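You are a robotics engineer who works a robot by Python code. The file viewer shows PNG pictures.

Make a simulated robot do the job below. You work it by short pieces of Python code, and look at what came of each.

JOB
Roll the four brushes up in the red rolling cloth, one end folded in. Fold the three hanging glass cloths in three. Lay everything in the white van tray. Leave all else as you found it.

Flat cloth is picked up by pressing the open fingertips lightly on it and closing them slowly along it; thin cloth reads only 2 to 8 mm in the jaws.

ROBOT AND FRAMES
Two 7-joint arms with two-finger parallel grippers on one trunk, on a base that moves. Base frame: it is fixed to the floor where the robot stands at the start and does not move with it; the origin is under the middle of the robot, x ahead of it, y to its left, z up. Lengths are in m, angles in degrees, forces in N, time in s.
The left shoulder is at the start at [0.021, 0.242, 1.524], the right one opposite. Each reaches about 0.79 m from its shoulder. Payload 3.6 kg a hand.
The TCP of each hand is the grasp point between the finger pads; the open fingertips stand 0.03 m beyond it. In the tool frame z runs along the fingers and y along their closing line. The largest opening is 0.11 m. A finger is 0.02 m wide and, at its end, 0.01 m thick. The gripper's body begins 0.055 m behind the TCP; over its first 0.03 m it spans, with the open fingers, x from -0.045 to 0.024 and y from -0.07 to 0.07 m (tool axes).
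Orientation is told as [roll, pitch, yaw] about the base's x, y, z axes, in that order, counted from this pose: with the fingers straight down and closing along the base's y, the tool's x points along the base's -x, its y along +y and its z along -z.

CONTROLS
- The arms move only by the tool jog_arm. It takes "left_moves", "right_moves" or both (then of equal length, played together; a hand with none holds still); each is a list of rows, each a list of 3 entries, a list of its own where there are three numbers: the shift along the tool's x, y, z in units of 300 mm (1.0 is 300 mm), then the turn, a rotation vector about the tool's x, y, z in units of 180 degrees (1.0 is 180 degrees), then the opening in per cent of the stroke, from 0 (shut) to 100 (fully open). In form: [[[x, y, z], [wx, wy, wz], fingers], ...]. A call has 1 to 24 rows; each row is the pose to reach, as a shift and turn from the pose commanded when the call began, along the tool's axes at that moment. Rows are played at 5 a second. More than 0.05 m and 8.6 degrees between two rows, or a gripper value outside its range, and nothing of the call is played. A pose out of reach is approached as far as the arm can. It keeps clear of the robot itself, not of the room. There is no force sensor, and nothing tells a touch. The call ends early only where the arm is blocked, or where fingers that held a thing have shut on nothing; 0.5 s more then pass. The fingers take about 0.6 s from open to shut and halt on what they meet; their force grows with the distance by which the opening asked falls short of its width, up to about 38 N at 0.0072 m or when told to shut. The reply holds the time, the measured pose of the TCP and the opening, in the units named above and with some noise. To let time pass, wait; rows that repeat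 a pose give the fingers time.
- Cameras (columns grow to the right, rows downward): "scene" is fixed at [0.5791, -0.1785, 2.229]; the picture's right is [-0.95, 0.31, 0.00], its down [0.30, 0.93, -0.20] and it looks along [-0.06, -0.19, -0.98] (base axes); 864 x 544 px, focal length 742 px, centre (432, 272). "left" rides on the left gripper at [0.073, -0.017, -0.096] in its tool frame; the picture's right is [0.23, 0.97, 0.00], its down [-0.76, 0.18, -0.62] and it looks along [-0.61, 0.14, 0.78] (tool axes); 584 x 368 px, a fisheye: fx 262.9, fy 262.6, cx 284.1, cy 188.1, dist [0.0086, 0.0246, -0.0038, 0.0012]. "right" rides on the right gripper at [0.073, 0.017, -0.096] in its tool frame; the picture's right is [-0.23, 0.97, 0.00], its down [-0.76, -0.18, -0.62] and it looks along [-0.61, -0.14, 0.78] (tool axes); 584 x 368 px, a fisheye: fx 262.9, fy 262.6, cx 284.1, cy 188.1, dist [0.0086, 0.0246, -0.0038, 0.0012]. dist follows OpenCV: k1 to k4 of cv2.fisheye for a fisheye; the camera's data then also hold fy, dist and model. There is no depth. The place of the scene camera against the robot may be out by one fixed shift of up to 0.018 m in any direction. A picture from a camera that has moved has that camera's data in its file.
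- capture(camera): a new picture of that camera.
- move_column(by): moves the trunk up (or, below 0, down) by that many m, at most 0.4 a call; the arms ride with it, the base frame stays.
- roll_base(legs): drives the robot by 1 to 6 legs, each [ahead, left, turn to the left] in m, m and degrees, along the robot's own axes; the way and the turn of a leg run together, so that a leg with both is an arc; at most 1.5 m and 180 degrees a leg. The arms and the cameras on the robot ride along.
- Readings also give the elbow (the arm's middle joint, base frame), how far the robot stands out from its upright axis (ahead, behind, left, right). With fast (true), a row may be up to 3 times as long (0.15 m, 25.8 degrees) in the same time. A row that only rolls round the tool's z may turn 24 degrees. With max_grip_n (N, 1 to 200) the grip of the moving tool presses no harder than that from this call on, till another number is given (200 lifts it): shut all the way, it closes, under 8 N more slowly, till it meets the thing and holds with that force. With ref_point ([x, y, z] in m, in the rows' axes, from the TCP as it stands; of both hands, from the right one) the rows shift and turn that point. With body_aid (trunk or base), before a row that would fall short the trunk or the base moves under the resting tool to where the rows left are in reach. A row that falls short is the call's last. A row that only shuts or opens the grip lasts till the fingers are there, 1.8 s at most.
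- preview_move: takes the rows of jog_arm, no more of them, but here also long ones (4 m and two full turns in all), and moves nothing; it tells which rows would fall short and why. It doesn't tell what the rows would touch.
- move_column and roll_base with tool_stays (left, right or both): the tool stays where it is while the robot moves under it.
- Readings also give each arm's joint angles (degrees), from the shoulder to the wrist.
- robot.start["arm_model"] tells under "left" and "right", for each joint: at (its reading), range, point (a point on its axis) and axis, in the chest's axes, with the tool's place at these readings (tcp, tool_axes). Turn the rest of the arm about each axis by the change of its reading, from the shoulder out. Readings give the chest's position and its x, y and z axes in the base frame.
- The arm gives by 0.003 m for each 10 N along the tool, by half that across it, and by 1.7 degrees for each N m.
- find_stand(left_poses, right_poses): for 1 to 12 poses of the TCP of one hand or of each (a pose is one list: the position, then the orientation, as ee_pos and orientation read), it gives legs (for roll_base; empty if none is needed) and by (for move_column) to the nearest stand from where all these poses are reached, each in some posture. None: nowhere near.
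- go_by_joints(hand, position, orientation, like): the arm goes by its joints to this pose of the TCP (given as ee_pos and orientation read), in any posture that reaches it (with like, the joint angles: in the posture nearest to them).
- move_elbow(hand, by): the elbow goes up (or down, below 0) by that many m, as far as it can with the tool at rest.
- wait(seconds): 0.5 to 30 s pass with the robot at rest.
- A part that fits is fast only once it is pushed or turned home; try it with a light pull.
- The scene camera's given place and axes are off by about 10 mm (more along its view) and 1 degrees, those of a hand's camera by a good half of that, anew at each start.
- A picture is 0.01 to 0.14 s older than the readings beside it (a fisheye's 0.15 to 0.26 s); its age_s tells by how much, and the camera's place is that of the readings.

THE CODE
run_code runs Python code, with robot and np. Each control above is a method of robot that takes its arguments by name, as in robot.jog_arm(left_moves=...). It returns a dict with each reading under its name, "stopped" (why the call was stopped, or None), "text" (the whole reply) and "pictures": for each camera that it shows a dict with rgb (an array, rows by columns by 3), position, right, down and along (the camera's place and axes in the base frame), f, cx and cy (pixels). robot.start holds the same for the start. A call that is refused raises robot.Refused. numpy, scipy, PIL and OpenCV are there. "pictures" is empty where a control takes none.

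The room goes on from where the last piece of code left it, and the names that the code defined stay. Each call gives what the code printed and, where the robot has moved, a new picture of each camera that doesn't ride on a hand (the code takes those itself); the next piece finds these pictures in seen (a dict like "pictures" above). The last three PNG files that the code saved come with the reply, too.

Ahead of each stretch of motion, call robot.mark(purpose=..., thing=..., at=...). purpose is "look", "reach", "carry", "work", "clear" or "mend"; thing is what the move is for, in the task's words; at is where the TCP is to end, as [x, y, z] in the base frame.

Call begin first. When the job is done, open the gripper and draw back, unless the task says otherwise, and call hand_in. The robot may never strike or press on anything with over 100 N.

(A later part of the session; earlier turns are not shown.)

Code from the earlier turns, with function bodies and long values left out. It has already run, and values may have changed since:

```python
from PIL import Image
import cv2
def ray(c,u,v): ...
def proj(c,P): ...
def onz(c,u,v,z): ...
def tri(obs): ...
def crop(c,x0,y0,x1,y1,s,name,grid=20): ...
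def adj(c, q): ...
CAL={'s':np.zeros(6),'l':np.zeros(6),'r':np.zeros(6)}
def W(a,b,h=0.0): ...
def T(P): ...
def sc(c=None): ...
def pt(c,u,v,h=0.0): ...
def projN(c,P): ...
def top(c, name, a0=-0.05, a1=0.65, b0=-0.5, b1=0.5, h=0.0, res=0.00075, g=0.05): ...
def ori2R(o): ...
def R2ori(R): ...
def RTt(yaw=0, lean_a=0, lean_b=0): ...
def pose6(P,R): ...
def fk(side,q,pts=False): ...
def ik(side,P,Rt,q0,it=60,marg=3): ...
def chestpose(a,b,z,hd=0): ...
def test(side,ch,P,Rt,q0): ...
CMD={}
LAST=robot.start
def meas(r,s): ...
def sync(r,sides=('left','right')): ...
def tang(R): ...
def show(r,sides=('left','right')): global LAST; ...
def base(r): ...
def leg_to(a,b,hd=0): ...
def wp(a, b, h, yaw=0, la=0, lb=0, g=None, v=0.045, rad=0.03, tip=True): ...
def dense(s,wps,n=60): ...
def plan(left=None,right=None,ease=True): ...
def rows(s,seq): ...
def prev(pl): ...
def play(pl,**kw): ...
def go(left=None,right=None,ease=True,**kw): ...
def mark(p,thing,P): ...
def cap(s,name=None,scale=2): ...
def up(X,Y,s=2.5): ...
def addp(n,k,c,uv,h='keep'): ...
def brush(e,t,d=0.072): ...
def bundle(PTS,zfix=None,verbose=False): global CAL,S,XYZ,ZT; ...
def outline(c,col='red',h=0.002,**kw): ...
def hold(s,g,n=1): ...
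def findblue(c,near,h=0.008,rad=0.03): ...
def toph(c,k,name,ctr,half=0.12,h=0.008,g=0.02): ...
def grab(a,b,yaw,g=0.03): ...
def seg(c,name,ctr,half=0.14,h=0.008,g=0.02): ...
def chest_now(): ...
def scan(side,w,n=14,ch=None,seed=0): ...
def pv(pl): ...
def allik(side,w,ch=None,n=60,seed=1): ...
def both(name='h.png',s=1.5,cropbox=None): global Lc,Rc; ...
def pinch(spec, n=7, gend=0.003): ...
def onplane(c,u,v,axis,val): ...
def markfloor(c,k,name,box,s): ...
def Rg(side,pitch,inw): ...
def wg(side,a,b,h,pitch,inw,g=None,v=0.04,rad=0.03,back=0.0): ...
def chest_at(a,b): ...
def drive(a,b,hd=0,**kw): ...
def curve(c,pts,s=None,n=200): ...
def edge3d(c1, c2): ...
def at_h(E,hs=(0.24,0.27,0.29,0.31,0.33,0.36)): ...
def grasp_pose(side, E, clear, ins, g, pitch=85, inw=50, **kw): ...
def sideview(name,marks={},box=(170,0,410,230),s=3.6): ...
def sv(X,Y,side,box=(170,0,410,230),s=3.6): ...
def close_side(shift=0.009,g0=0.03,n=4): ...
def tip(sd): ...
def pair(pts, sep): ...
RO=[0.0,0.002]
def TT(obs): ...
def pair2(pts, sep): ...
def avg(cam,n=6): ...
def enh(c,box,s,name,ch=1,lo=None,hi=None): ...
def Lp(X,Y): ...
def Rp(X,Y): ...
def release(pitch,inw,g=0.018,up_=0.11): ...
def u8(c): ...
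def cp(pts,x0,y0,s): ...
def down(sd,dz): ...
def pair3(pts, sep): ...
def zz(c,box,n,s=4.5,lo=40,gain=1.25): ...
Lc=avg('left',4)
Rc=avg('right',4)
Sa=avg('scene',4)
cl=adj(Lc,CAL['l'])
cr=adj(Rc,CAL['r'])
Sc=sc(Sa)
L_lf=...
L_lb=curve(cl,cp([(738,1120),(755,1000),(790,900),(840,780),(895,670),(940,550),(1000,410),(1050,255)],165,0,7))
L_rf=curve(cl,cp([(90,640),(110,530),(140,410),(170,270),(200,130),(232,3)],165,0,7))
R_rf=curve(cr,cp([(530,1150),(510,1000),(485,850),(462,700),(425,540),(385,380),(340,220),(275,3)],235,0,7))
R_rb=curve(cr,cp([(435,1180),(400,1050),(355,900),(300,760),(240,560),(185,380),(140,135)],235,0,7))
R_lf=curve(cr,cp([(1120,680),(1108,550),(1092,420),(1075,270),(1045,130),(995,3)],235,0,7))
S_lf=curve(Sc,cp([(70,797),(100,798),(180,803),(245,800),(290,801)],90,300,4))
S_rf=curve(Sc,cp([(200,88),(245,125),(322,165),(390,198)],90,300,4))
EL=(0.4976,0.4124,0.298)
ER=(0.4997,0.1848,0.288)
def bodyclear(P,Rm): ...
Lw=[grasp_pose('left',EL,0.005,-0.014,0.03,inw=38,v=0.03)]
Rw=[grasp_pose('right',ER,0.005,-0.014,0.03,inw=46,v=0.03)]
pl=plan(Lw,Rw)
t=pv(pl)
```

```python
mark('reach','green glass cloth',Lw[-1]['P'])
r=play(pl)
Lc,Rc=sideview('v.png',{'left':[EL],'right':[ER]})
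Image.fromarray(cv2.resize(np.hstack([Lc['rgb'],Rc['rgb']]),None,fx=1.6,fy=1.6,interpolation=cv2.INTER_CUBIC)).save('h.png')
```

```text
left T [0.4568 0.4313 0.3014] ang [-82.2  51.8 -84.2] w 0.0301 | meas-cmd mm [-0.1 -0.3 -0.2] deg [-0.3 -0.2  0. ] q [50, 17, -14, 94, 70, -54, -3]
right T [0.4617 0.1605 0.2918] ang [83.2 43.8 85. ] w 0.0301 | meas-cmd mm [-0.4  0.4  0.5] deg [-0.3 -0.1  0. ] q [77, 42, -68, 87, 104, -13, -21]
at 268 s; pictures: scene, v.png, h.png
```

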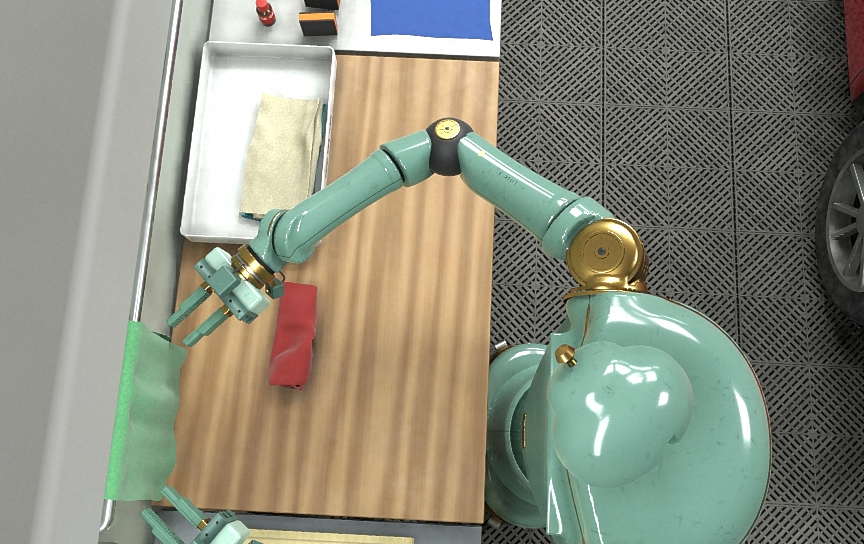

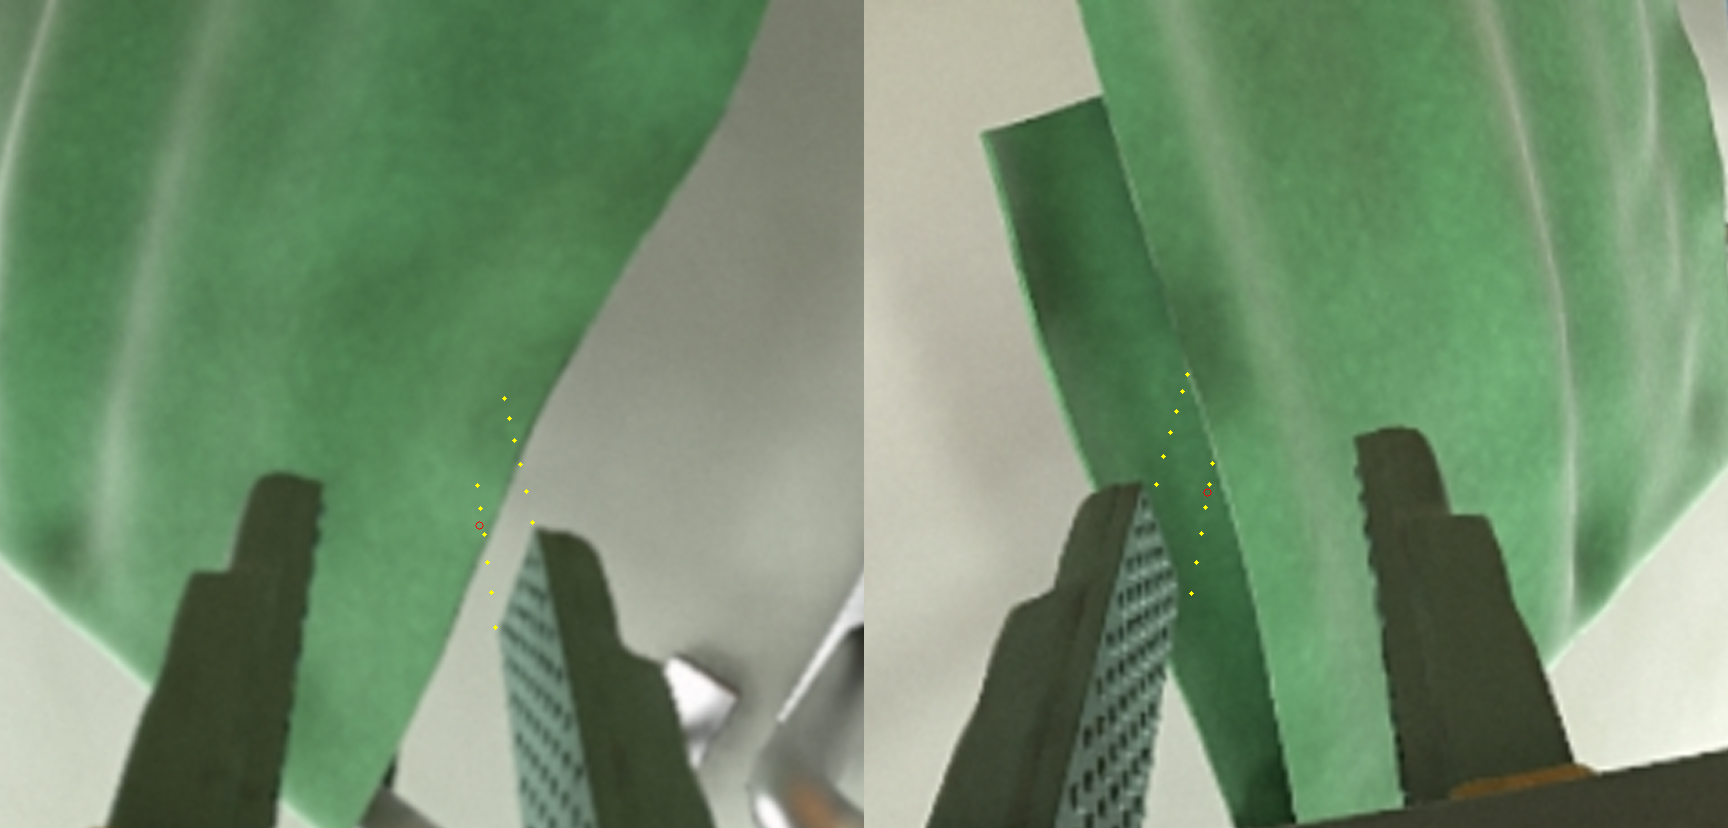

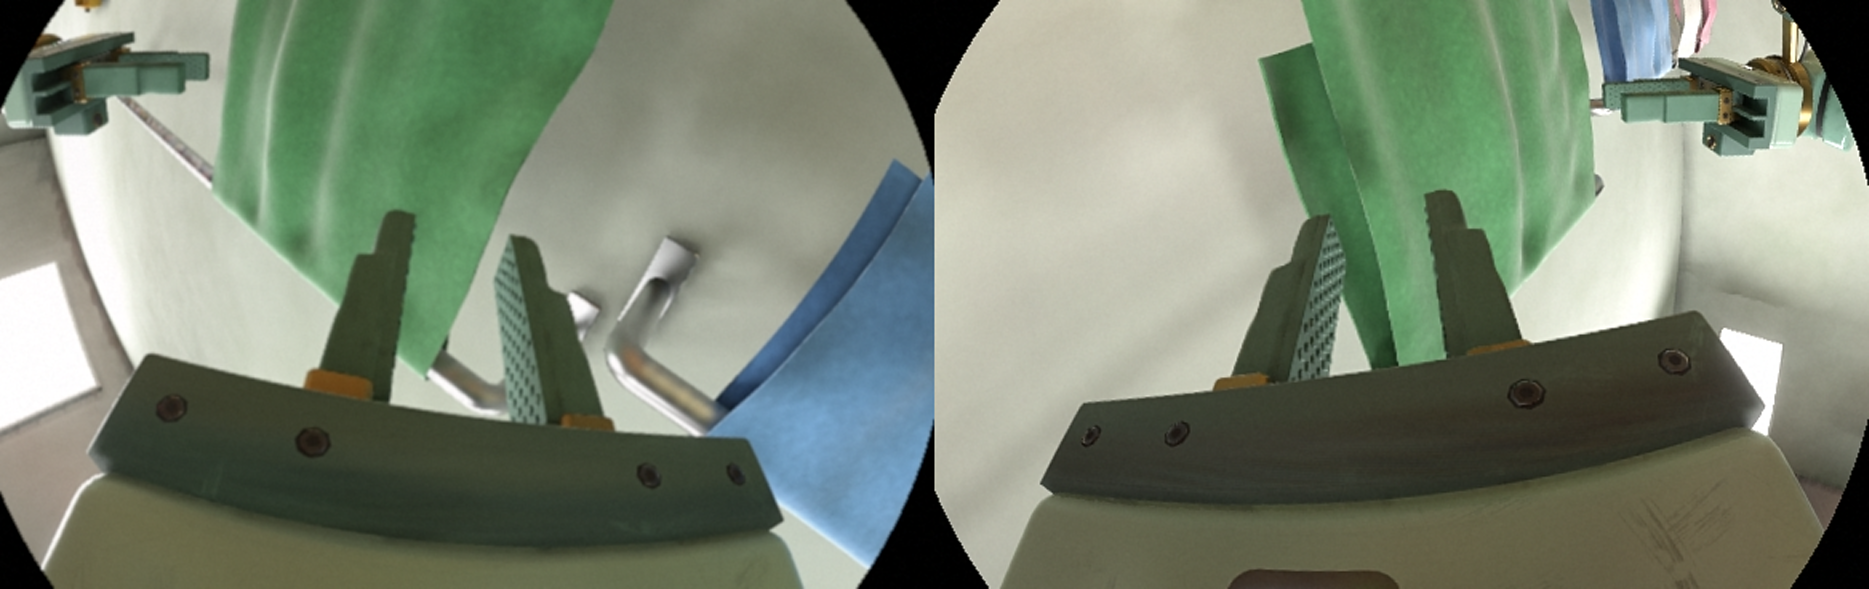

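```python
cl2=adj(Lc,CAL['l']); cr2=adj(Rc,CAL['r'])
print('rail2 bend',TT([(cl,*up(549,250,1.6)),(cl2,*up(622,355,1.6))]),'blue top',TT([(cl,*up(590,318,1.6)),(cl2,*up(706,434,1.6))]))
L2_lf=curve(cl2,cp([(365,815),(420,690),(470,580),(520,455),(580,345),(650,225),(720,120),(768,5)],170,0,3.6))
R2_rf=curve(cr2,cp([(1293-864,815),(1270-864,660),(1240-864,540),(1205-864,410),(1160-864,270),(1105-864,100),(1078-864,3)],170,0,3.6))
print('left',at_h(edge3d(L2_lf,R_lf))); print('right',at_h(edge3d(R2_rf,L_rf)))
Lw=[grasp_pose('left',EL,0.0055,0.019,0.03,inw=38,v=0.012)]; Rw=[grasp_pose('right',ER,0.0012,0.020,0.03,inw=46,v=0.012)]
pl=plan(Lw,Rw); t=pv(pl); print(len(pl['left']),t,bodyclear(*pl['left'][-1][:2]))
```

```text
rail2 bend (array([0.5136, 0.4792, 0.3179]), [0.0008, 0.0008]) blue top (array([0.4967, 0.5211, 0.3195]), [0.0027, 0.0027])
left h0.24:(0.5025,0.4199)  h0.27:(0.4986,0.4164)  h0.29:(0.4980,0.4146)  h0.31:(0.4990,0.4137)  h0.33:(0.4994,0.4122)  h0.36:(0.4999,0.4104)
right h0.24:(0.4984,0.1893)  h0.27:(0.4983,0.1887)  h0.29:(0.4986,0.1878)  h0.31:(0.4989,0.1863)  h0.33:(0.4991,0.1838)
4 every row is in reach (np.float64(0.061), np.float64(0.017), np.float64(0.032))
at 268 s; pictures: scene
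```

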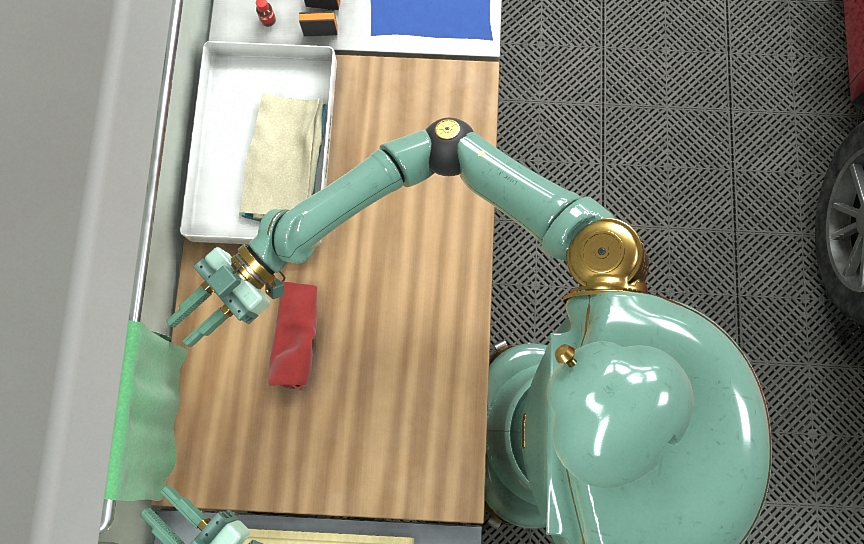

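```python
mark('reach','green glass cloth',Lw[-1]['P'])
r=play(pl)
Lc,Rc=sideview('v.png',{'left':[EL],'right':[ER]})
SB=cap('scene'); crop(SB,90,260,260,544,3.5,'s.png')
```

```text
left T [0.4831 0.4125 0.2991] ang [-82.2  51.8 -84.2] w 0.0301 | meas-cmd mm [-0.   0.8 -0.2] deg [-0.3 -0.2  0. ] q [54, 13, -16, 87, 68, -51, -7]
right T [0.4826 0.1883 0.2891] ang [83.2 43.8 85. ] w 0.0301 | meas-cmd mm [-0.3  1.1 -0.4] deg [-0.2 -0.1  0. ] q [78, 36, -68, 81, 104, -14, -21]
at 270 s; pictures: scene, v.png, s.png
```

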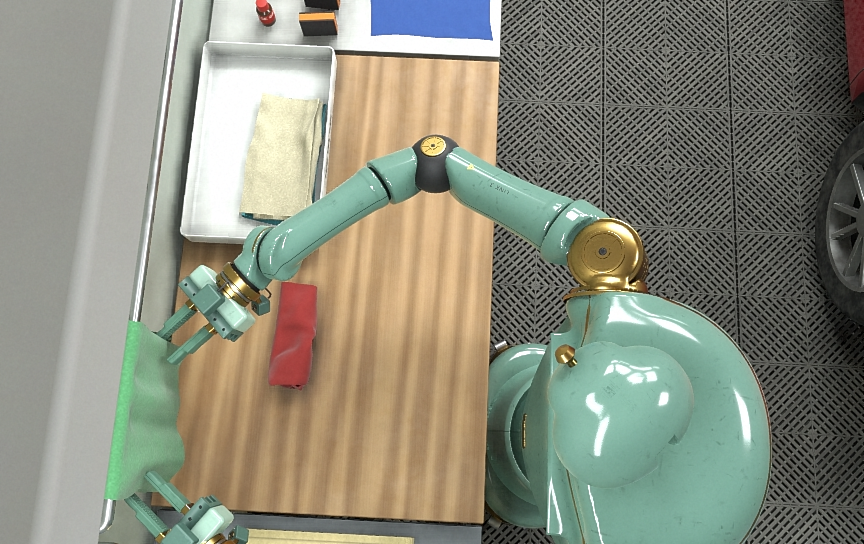

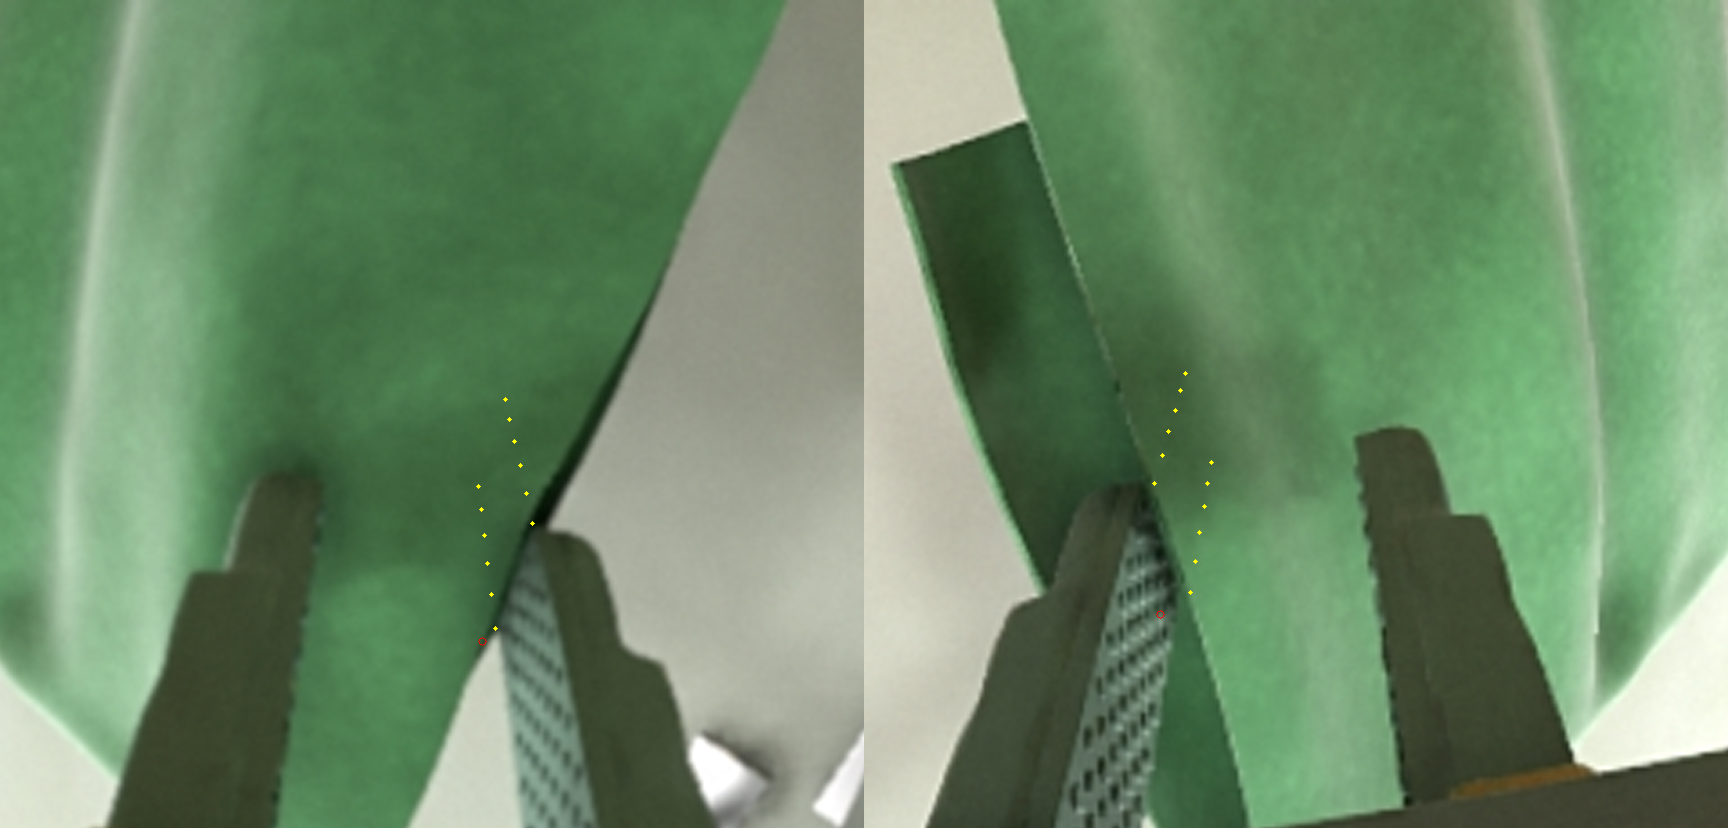

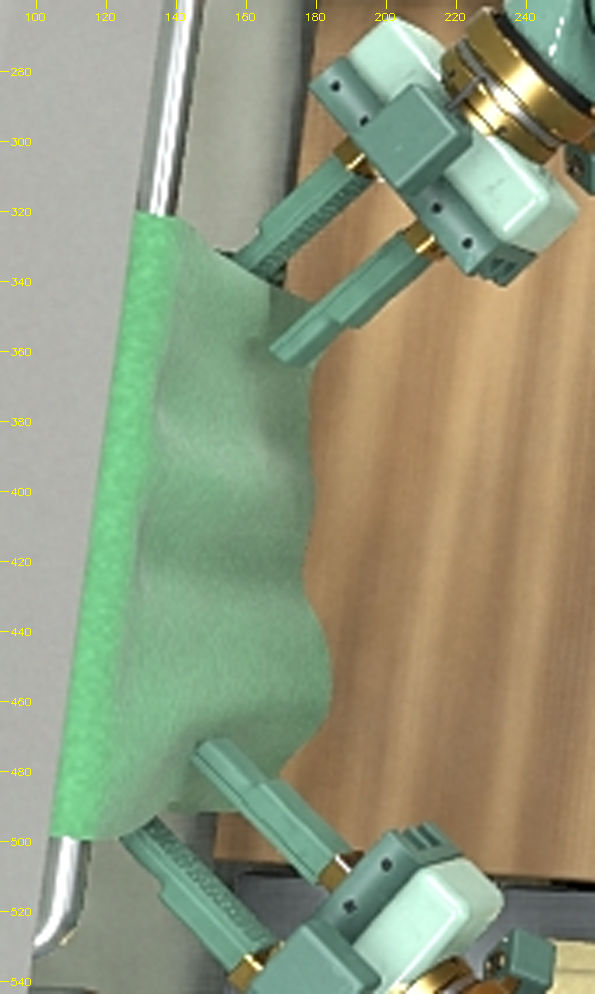

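```python
Lc=avg('left',4); Rc=avg('right',4); Sa=avg('scene',6); Sc=sc(Sa)
def fing(sd,g=None):
    P,Rm=meas(LAST,sd); g=LAST[sd+'_width'] if g is None else g; out=[]
    for sg in (1,-1):
        out.append([P+Rm@[x,sg*(g/2+y),z] for x,y,z in [(-0.01,0,0),(-0.01,0,0.03),(-0.01,0.01,0.03),(0.01,0.01,0.03),(0.01,0,0.03),(-0.01,0,0.03)]])
    return out
ims=[]
for box in ((125,305,205,385),(100,450,180,530)):
    s=11; im=zz(Sa,box,None,s,0,1.0).copy()
    for sd in ('left','right'):
        for f in fing(sd):
            q=np.array([(proj(Sc,P)-box[:2]+.5)*s for P in f]).astype(np.int32); cv2.polylines(im,[q],False,(255,255,0),1)
    ims.append(im)
Image.fromarray(np.hstack(ims)).save('s.png')
crop(u8(Lc),0,0,330,200,5,'l.png',10); crop(u8(Rc),230,0,560,200,5,'r.png',10)
```

```text
at 272 s; pictures: s.png, l.png, r.png
```

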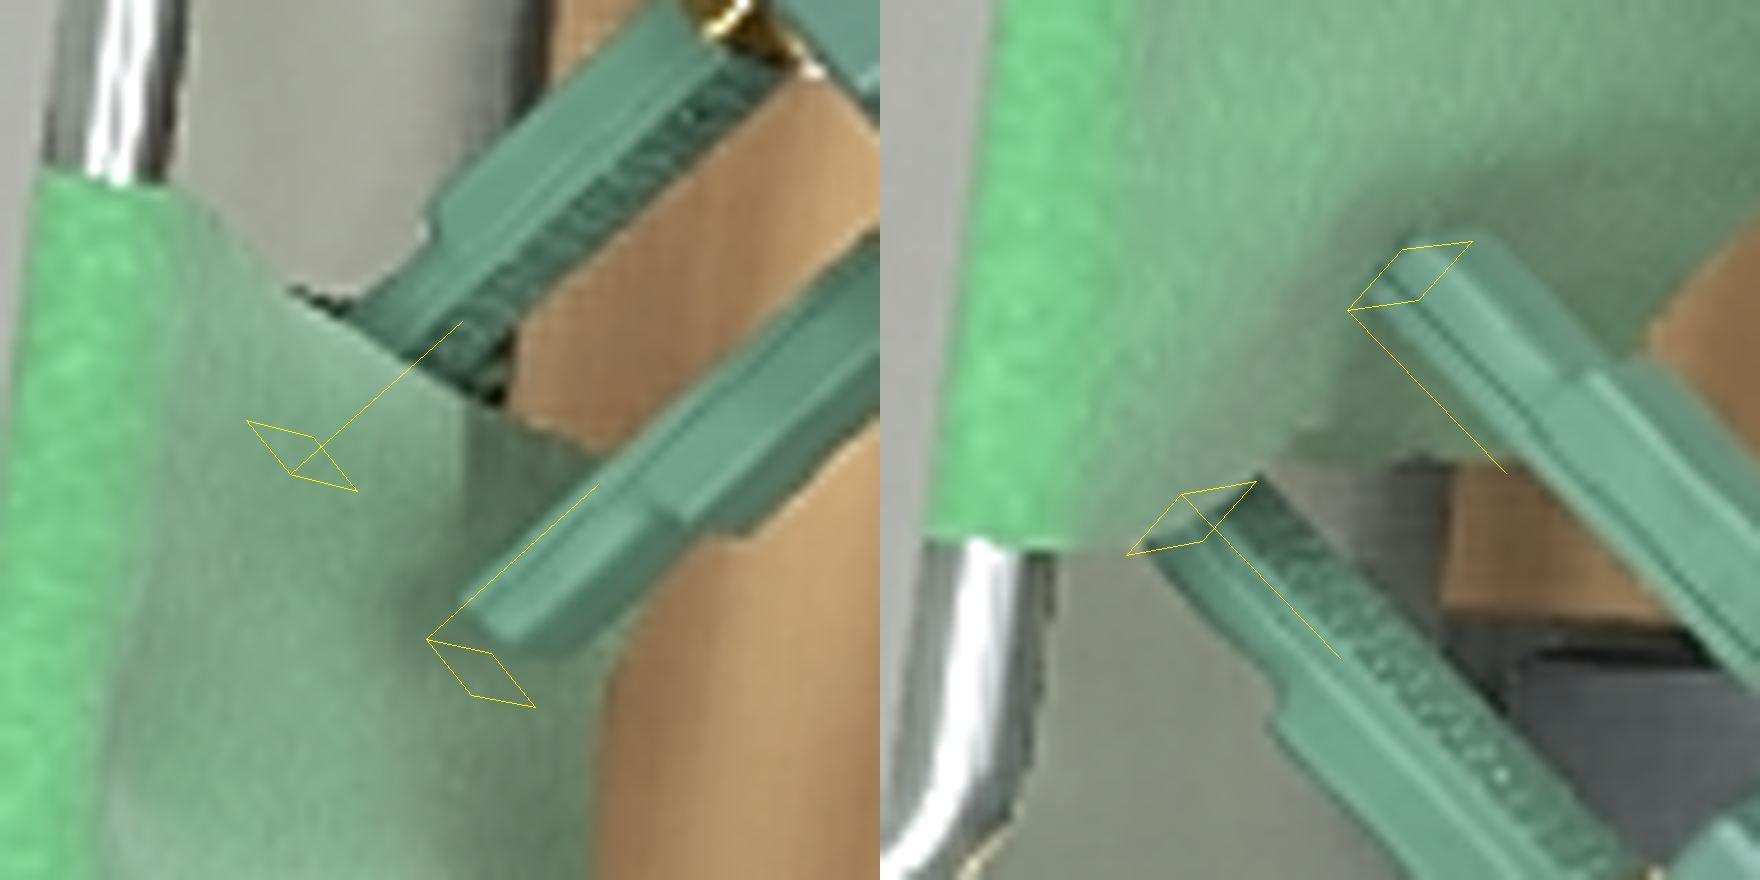

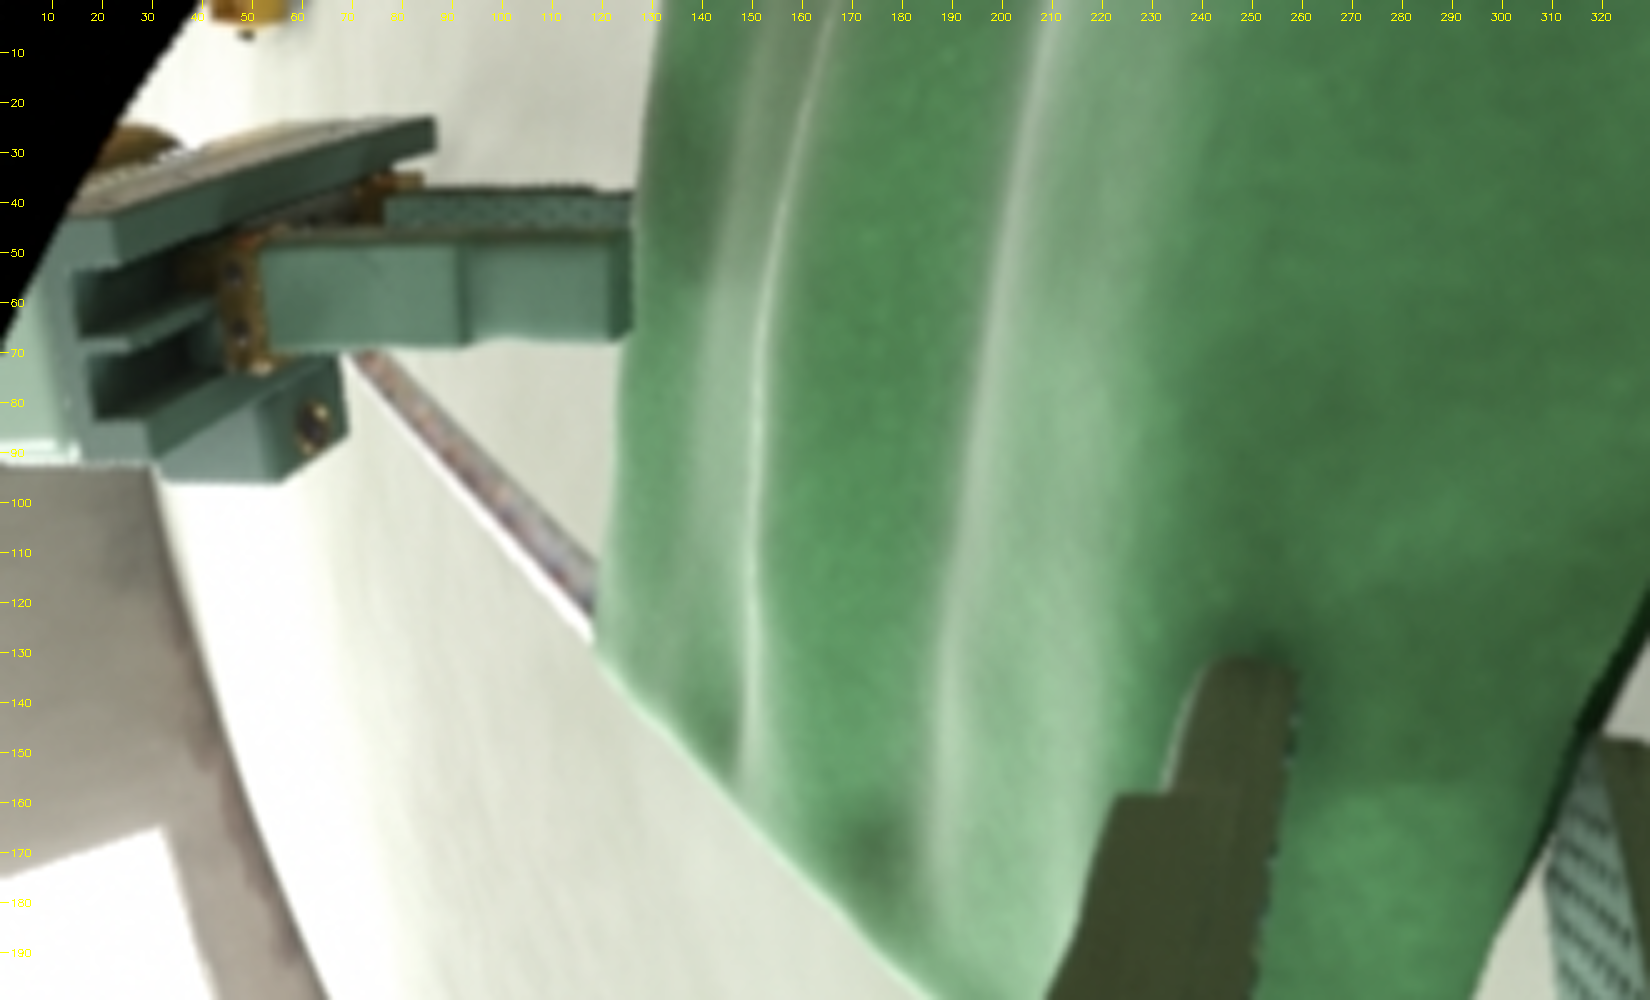

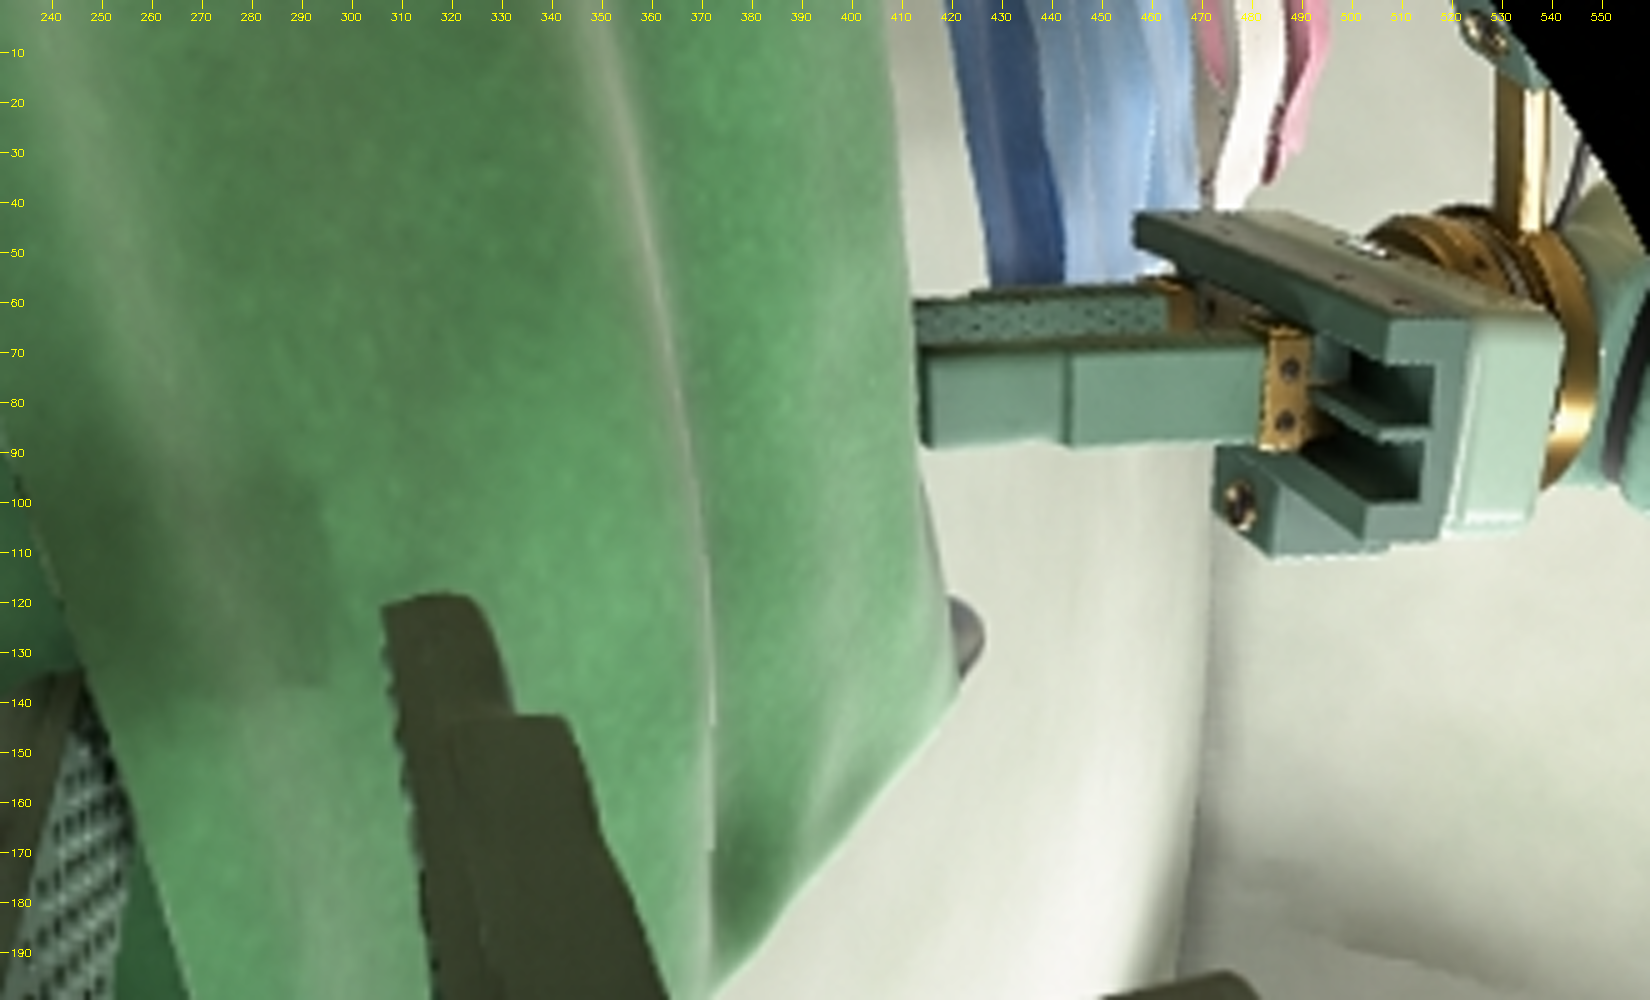

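```python
cl3=adj(Lc,CAL['l']); cr3=adj(Rc,CAL['r'])
def intool(sd,E):
    P,Rm=meas(LAST,sd); Q=np.array([Rm.T@(W(*e)-P) for e in E]); Q=Q[np.argsort(Q[:,0])]
    return ' '.join('x%.2f:(y %.4f z %.4f)'%(x,np.interp(x,Q[:,0],Q[:,1]),np.interp(x,Q[:,0],Q[:,2])) for x in (-0.04,-0.02,-0.01,0,0.01,0.02,0.04) if Q[0,0]<=x<=Q[-1,0])
Rr=curve(cr3,cp([(x-864+14,y) for x,y in [(1250,820),(1225,700),(1190,590),(1155,490),(1120,390),(1070,250),(1028,120),(995,3)]],170,0,3.6))
Sr=curve(Sc,cp([(x-35,y+42) for x,y in [(185,190),(285,288),(350,320),(420,365),(500,408),(600,448)]],125,305,11))
E=edge3d(Rr,Sr); print('right',at_h(E)); print(intool('right',E))
Ll=curve(cl3,cp([(x-7,y-3) for x,y in [(408,825),(465,690),(495,615),(530,520),(580,420),(650,300),(720,150),(790,3)]],170,0,3.6))
Sl=curve(Sc,cp([(x-880-10,y+3) for x,y in [(1065,550),(1140,540),(1200,505),(1260,470),(1300,460),(1450,460),(1490,463)]],100,450,11))
E=edge3d(Ll,Sl); print('left',at_h(E)); print(intool('left',E))
```

```text
right h0.24:(0.5003,0.1936)  h0.27:(0.4998,0.1930)  h0.29:(0.4991,0.1922)  h0.31:(0.4990,0.1908)  h0.33:(0.5000,0.1882)
x-0.04:(y -0.0100 z 0.0098) x-0.02:(y -0.0086 z 0.0121) x-0.01:(y -0.0088 z 0.0133) x0.00:(y -0.0091 z 0.0145) x0.01:(y -0.0097 z 0.0158) x0.02:(y -0.0102 z 0.0167) x0.04:(y -0.0114 z 0.0185)
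left h0.24:(0.5204,0.4074)  h0.27:(0.5167,0.4049)  h0.29:(0.5144,0.4045)  h0.31:(0.5118,0.4058)  h0.33:(0.5087,0.4068)
x-0.04:(y 0.0087 z 0.0201) x-0.02:(y 0.0110 z 0.0246) x-0.01:(y 0.0120 z 0.0267) x0.00:(y 0.0129 z 0.0288) x0.01:(y 0.0135 z 0.0303) x0.02:(y 0.0152 z 0.0320) x0.04:(y 0.0196 z 0.0351)
at 272 s; pictures: none, as the robot has not moved
```

```python
P,Rm=CMD['left']
pl={'left':[(P+Rm[:,1]*0.002-Rm[:,2]*0.002,Rm,0.035),(P+Rm[:,1]*0.0035-Rm[:,2]*0.003,Rm,0.040)]}
print(bodyclear(*pl['left'][-1][:2]))
mark('mend','green glass cloth: free its edge from the fingertip',pl['left'][-1][0])
r=play(pl)
Lc,Rc=sideview('v.png',{'left':[EL],'right':[ER]})
SB=cap('scene'); crop(SB,90,260,260,544,3.5,'s.png')
```

```text
(np.float64(0.065), np.float64(0.017), np.float64(0.02))
left T [0.482  0.4177 0.2988] ang [-82.1  51.8 -83.7] w 0.0403 | meas-cmd mm [-0.9  1.4 -0.5] deg [ 0.  -0.1  0.1] q [53, 14, -16, 87, 69, -52, -7]
at 273 s; pictures: scene, v.png, s.png
```

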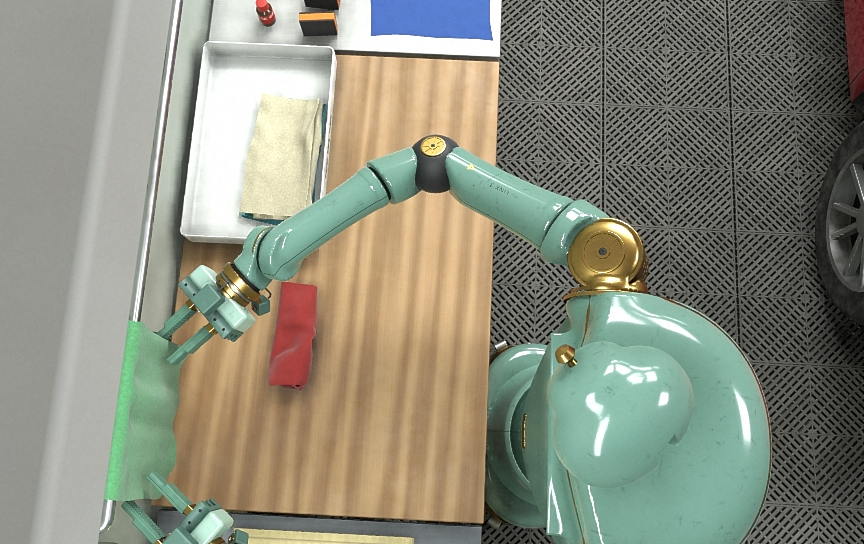

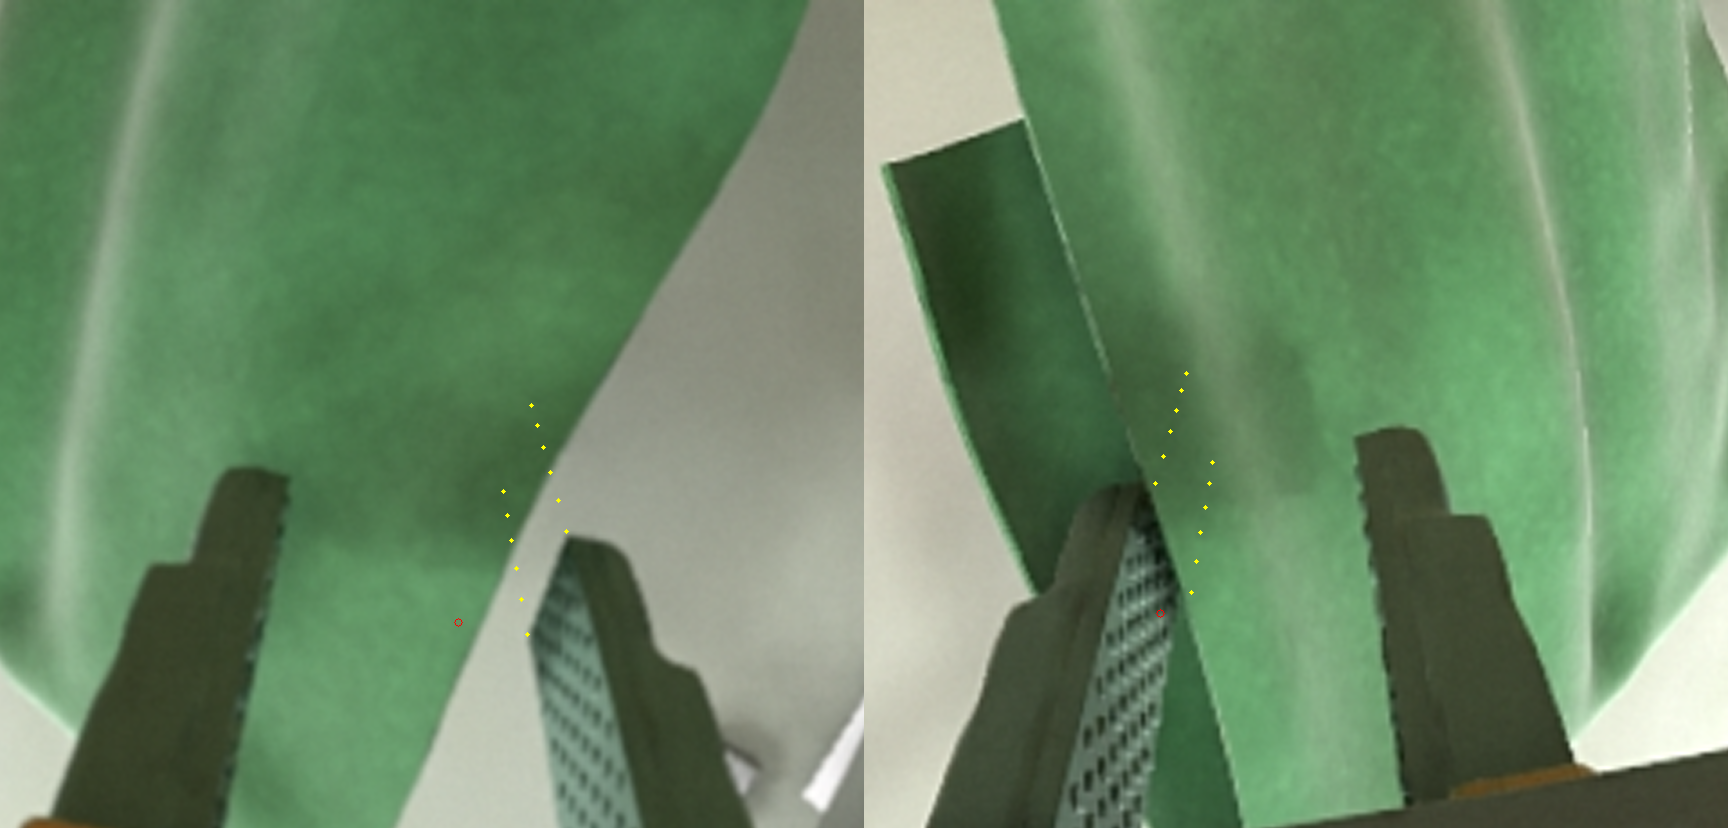

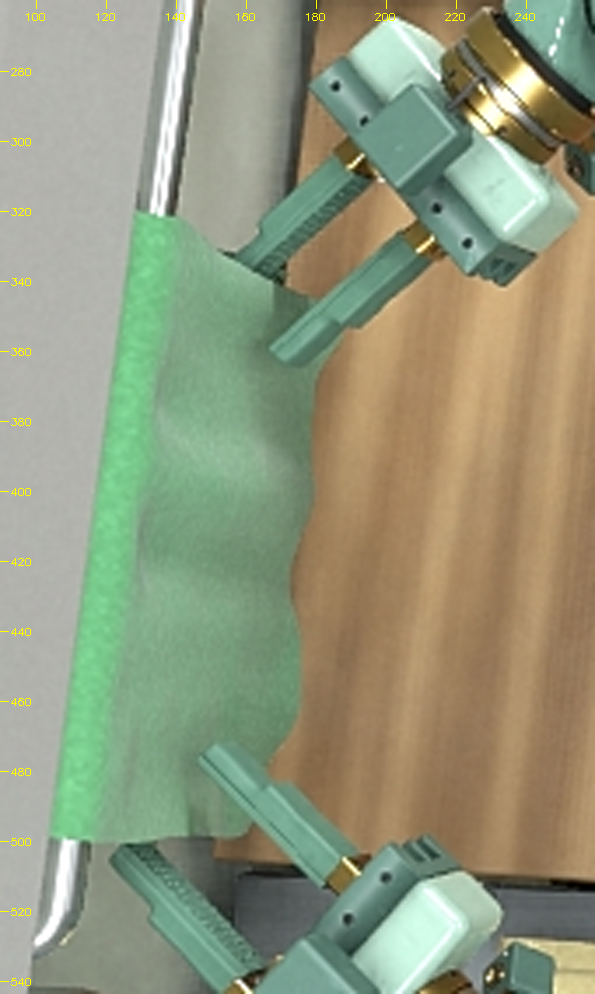

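```python
cl3=adj(Lc,CAL['l']); Sc=sc(SB)
Ll=curve(cl3,cp([(x-4,y-4) for x,y in [(398,825),(450,690),(505,560),(555,460),(620,350),(700,215),(760,115),(808,3)]],170,0,3.6))
Sl=curve(Sc,cp([(x-3,y+1) for x,y in [(85,841),(110,843),(150,841),(200,838),(245,835)]],90,260,3.5))
E=edge3d(Ll,Sl); print('left',at_h(E)); print(intool('left',E))
print(intool('left',edge3d(Ll,R_lf)), at_h(edge3d(Ll,R_lf)))
P,Rm=meas(LAST,'left')
print('back edge in tool',Rm.T@(W(0.522,0.402,0.298)-P))
```

```text
left h0.24:(0.5088,0.4175)  h0.27:(0.5021,0.4148)  h0.29:(0.5011,0.4134)  h0.31:(0.5023,0.4122)  h0.33:(0.5047,0.4112)
x-0.04:(y 0.0070 z 0.0202) x-0.02:(y 0.0073 z 0.0189) x-0.01:(y 0.0077 z 0.0185) x0.00:(y 0.0083 z 0.0183) x0.01:(y 0.0089 z 0.0182) x0.02:(y 0.0104 z 0.0189) x0.04:(y 0.0150 z 0.0220)
x-0.04:(y 0.0055 z 0.0143) x-0.02:(y 0.0063 z 0.0149) x-0.01:(y 0.0068 z 0.0151) x0.00:(y 0.0074 z 0.0151) x0.01:(y 0.0080 z 0.0150) x0.02:(y 0.0093 z 0.0154) x0.04:(y 0.0130 z 0.0163) h0.24:(0.5024,0.4198)  h0.27:(0.4985,0.4161)  h0.29:(0.4980,0.4146)  h0.31:(0.4990,0.4136)  h0.33:(0.4998,0.4133)
back edge in tool [-0.0026  0.0121  0.0411]
at 273 s; pictures: none, as the robot has not moved
```

```python
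pl={}
for sd,g0,dy,dz in (('left',0.040,0.0,0.005),('right',0.030,-0.003,0.002)):
    P,Rm=CMD[sd]; seq=[]
    for k in range(1,6):
        f=k/5; seq.append((P+Rm[:,1]*dy*f+Rm[:,2]*dz*min(1,2.5*f),Rm,g0*(1-f)))
    seq.append(seq[-1]); pl[sd]=seq
print(bodyclear(*pl['left'][-1][:2]))
mark('reach','green glass cloth',pl['left'][-1][0])
r=play(pl)
Lc,Rc=sideview('v.png',{},box=(150,0,430,230),s=3.2)
SB=cap('scene'); crop(SB,90,260,260,544,3.5,'s.png')
print(tip('left'),tip('right'))
```

```text
(np.float64(0.061), np.float64(0.013), np.float64(0.016))
left T [0.4862 0.4139 0.2988] ang [-81.9  51.8 -83.6] w 0.0018 | meas-cmd mm [-0.7  0.7 -0.1] deg [ 0.  -0.   0.1] q [54, 14, -16, 86, 69, -51, -7]
right T [0.4865 0.188  0.2891] ang [82.9 43.8 84.8] w 0.0018 | meas-cmd mm [ 0.   1.4 -0.1] deg [-0.3  0.1  0. ] q [78, 35, -66, 80, 105, -15, -23]
[0.5104 0.3947 0.2969] [0.5072 0.2081 0.2873]
at 285 s; pictures: scene, v.png, s.png
```

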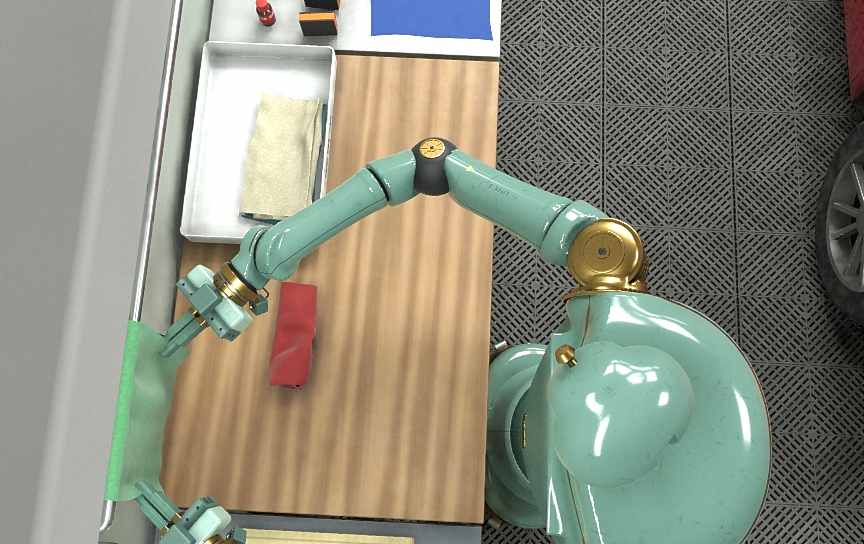

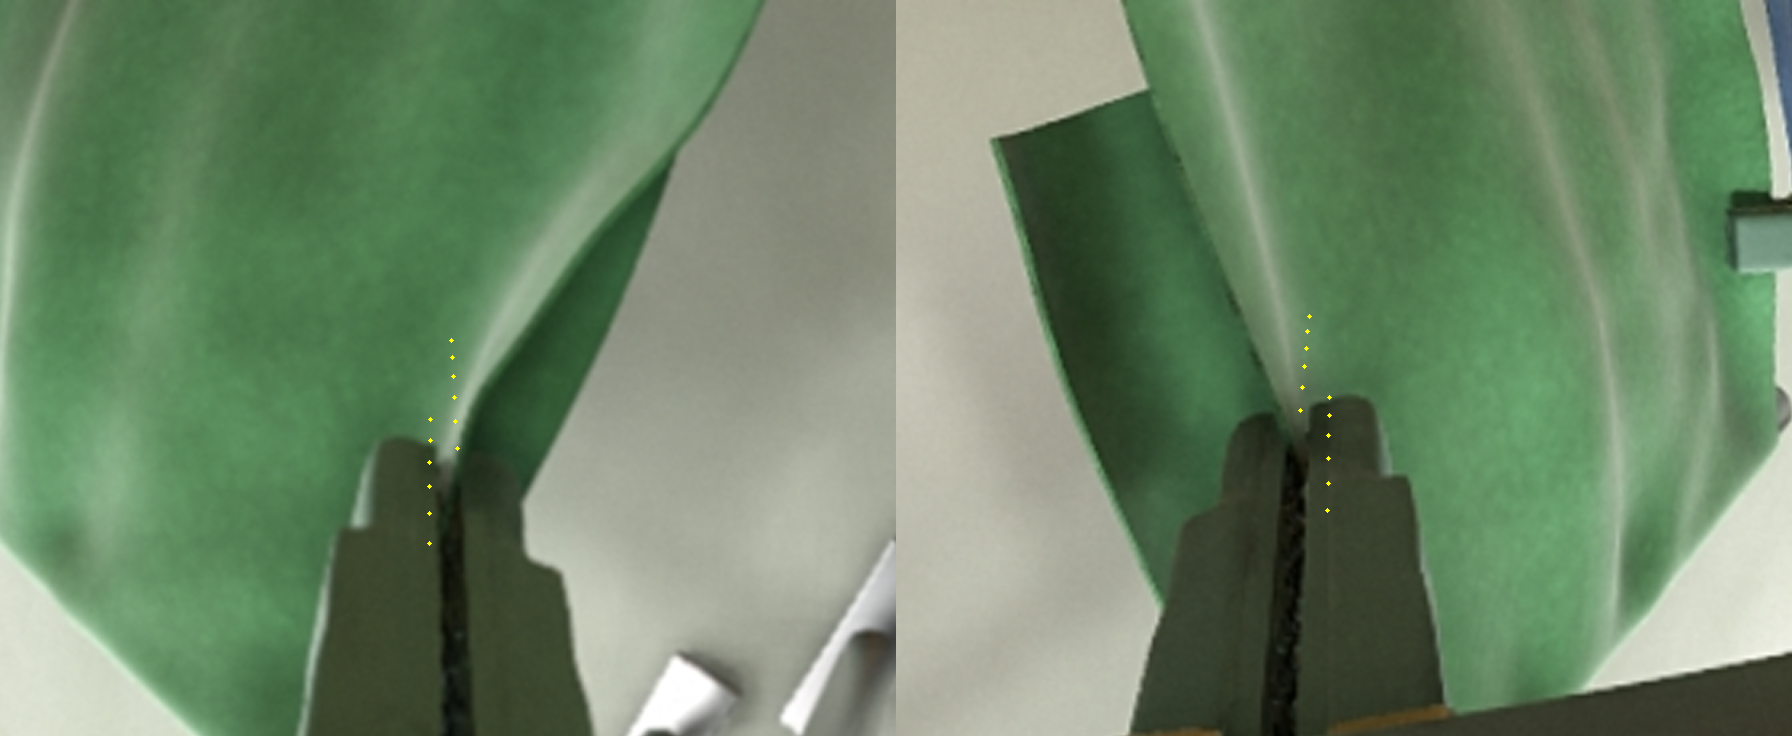

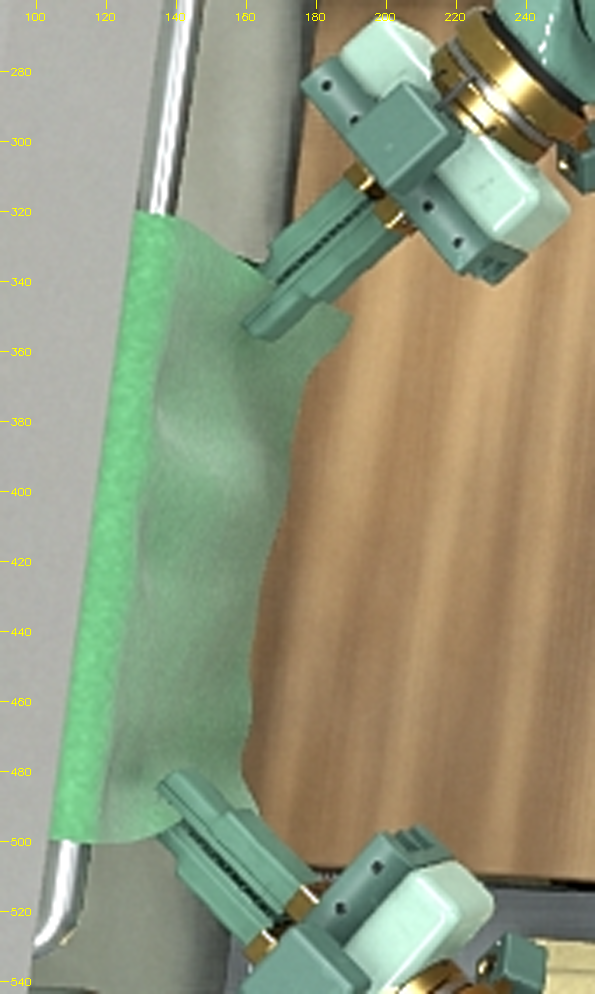

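```python
SEP=float(np.linalg.norm(tip('left')-tip('right')))+0.003; bc=0.3014; print(SEP,RO)
Lw,Rw=pair2([(0.474,0.326,0.474,0.316,bc-0.002,77,40,0.018,0.02),(0.41,0.450,0.41,0.443,bc-0.006,62,40,0.03,0.03),(0.345,0.53,0.345,0.528,bc-0.01,58,38,0.03,0.03),(0.33,0.47,0.33,0.47,bc-0.012,48,35,0.03,0.03),(0.385,0.358,0.385,0.358,bc-0.012,32,31,0.03,0.03)],SEP)
pl=plan(Lw,Rw); t=pv(pl); print(len(pl['left']),t,np.array([bodyclear(*q[:2])[:2] for q in pl['left']]).min(0))
if t.startswith('every'):
    mark('carry','green glass cloth: off the rail',Lw[-1]['P'])
    r=play(pl)
    SB=cap('scene'); both('h.png',1.6); crop(SB,90,260,400,544,3,'s.png')
```

```text
0.18988641595230188 [0.0, 0.002]
18 every row is in reach [0.06  0.019]
left T [0.3712 0.4011 0.3791] ang [-18.1  26.9 -35.3] w 0.0018 | meas-cmd mm [-0.1  1.3 -0.7] deg [ 0.1 -0.  -0.2] q [86, 27, -39, 93, 109, -112, 81]
right T [0.3711 0.1806 0.3814] ang [18.  27.  35.2] w 0.0018 | meas-cmd mm [-0.3  1.6 -0.4] deg [-0.2 -0.1  0.1] q [109, 39, -76, 93, 116, -80, 71]
at 289 s; pictures: scene, h.png, s.png
```

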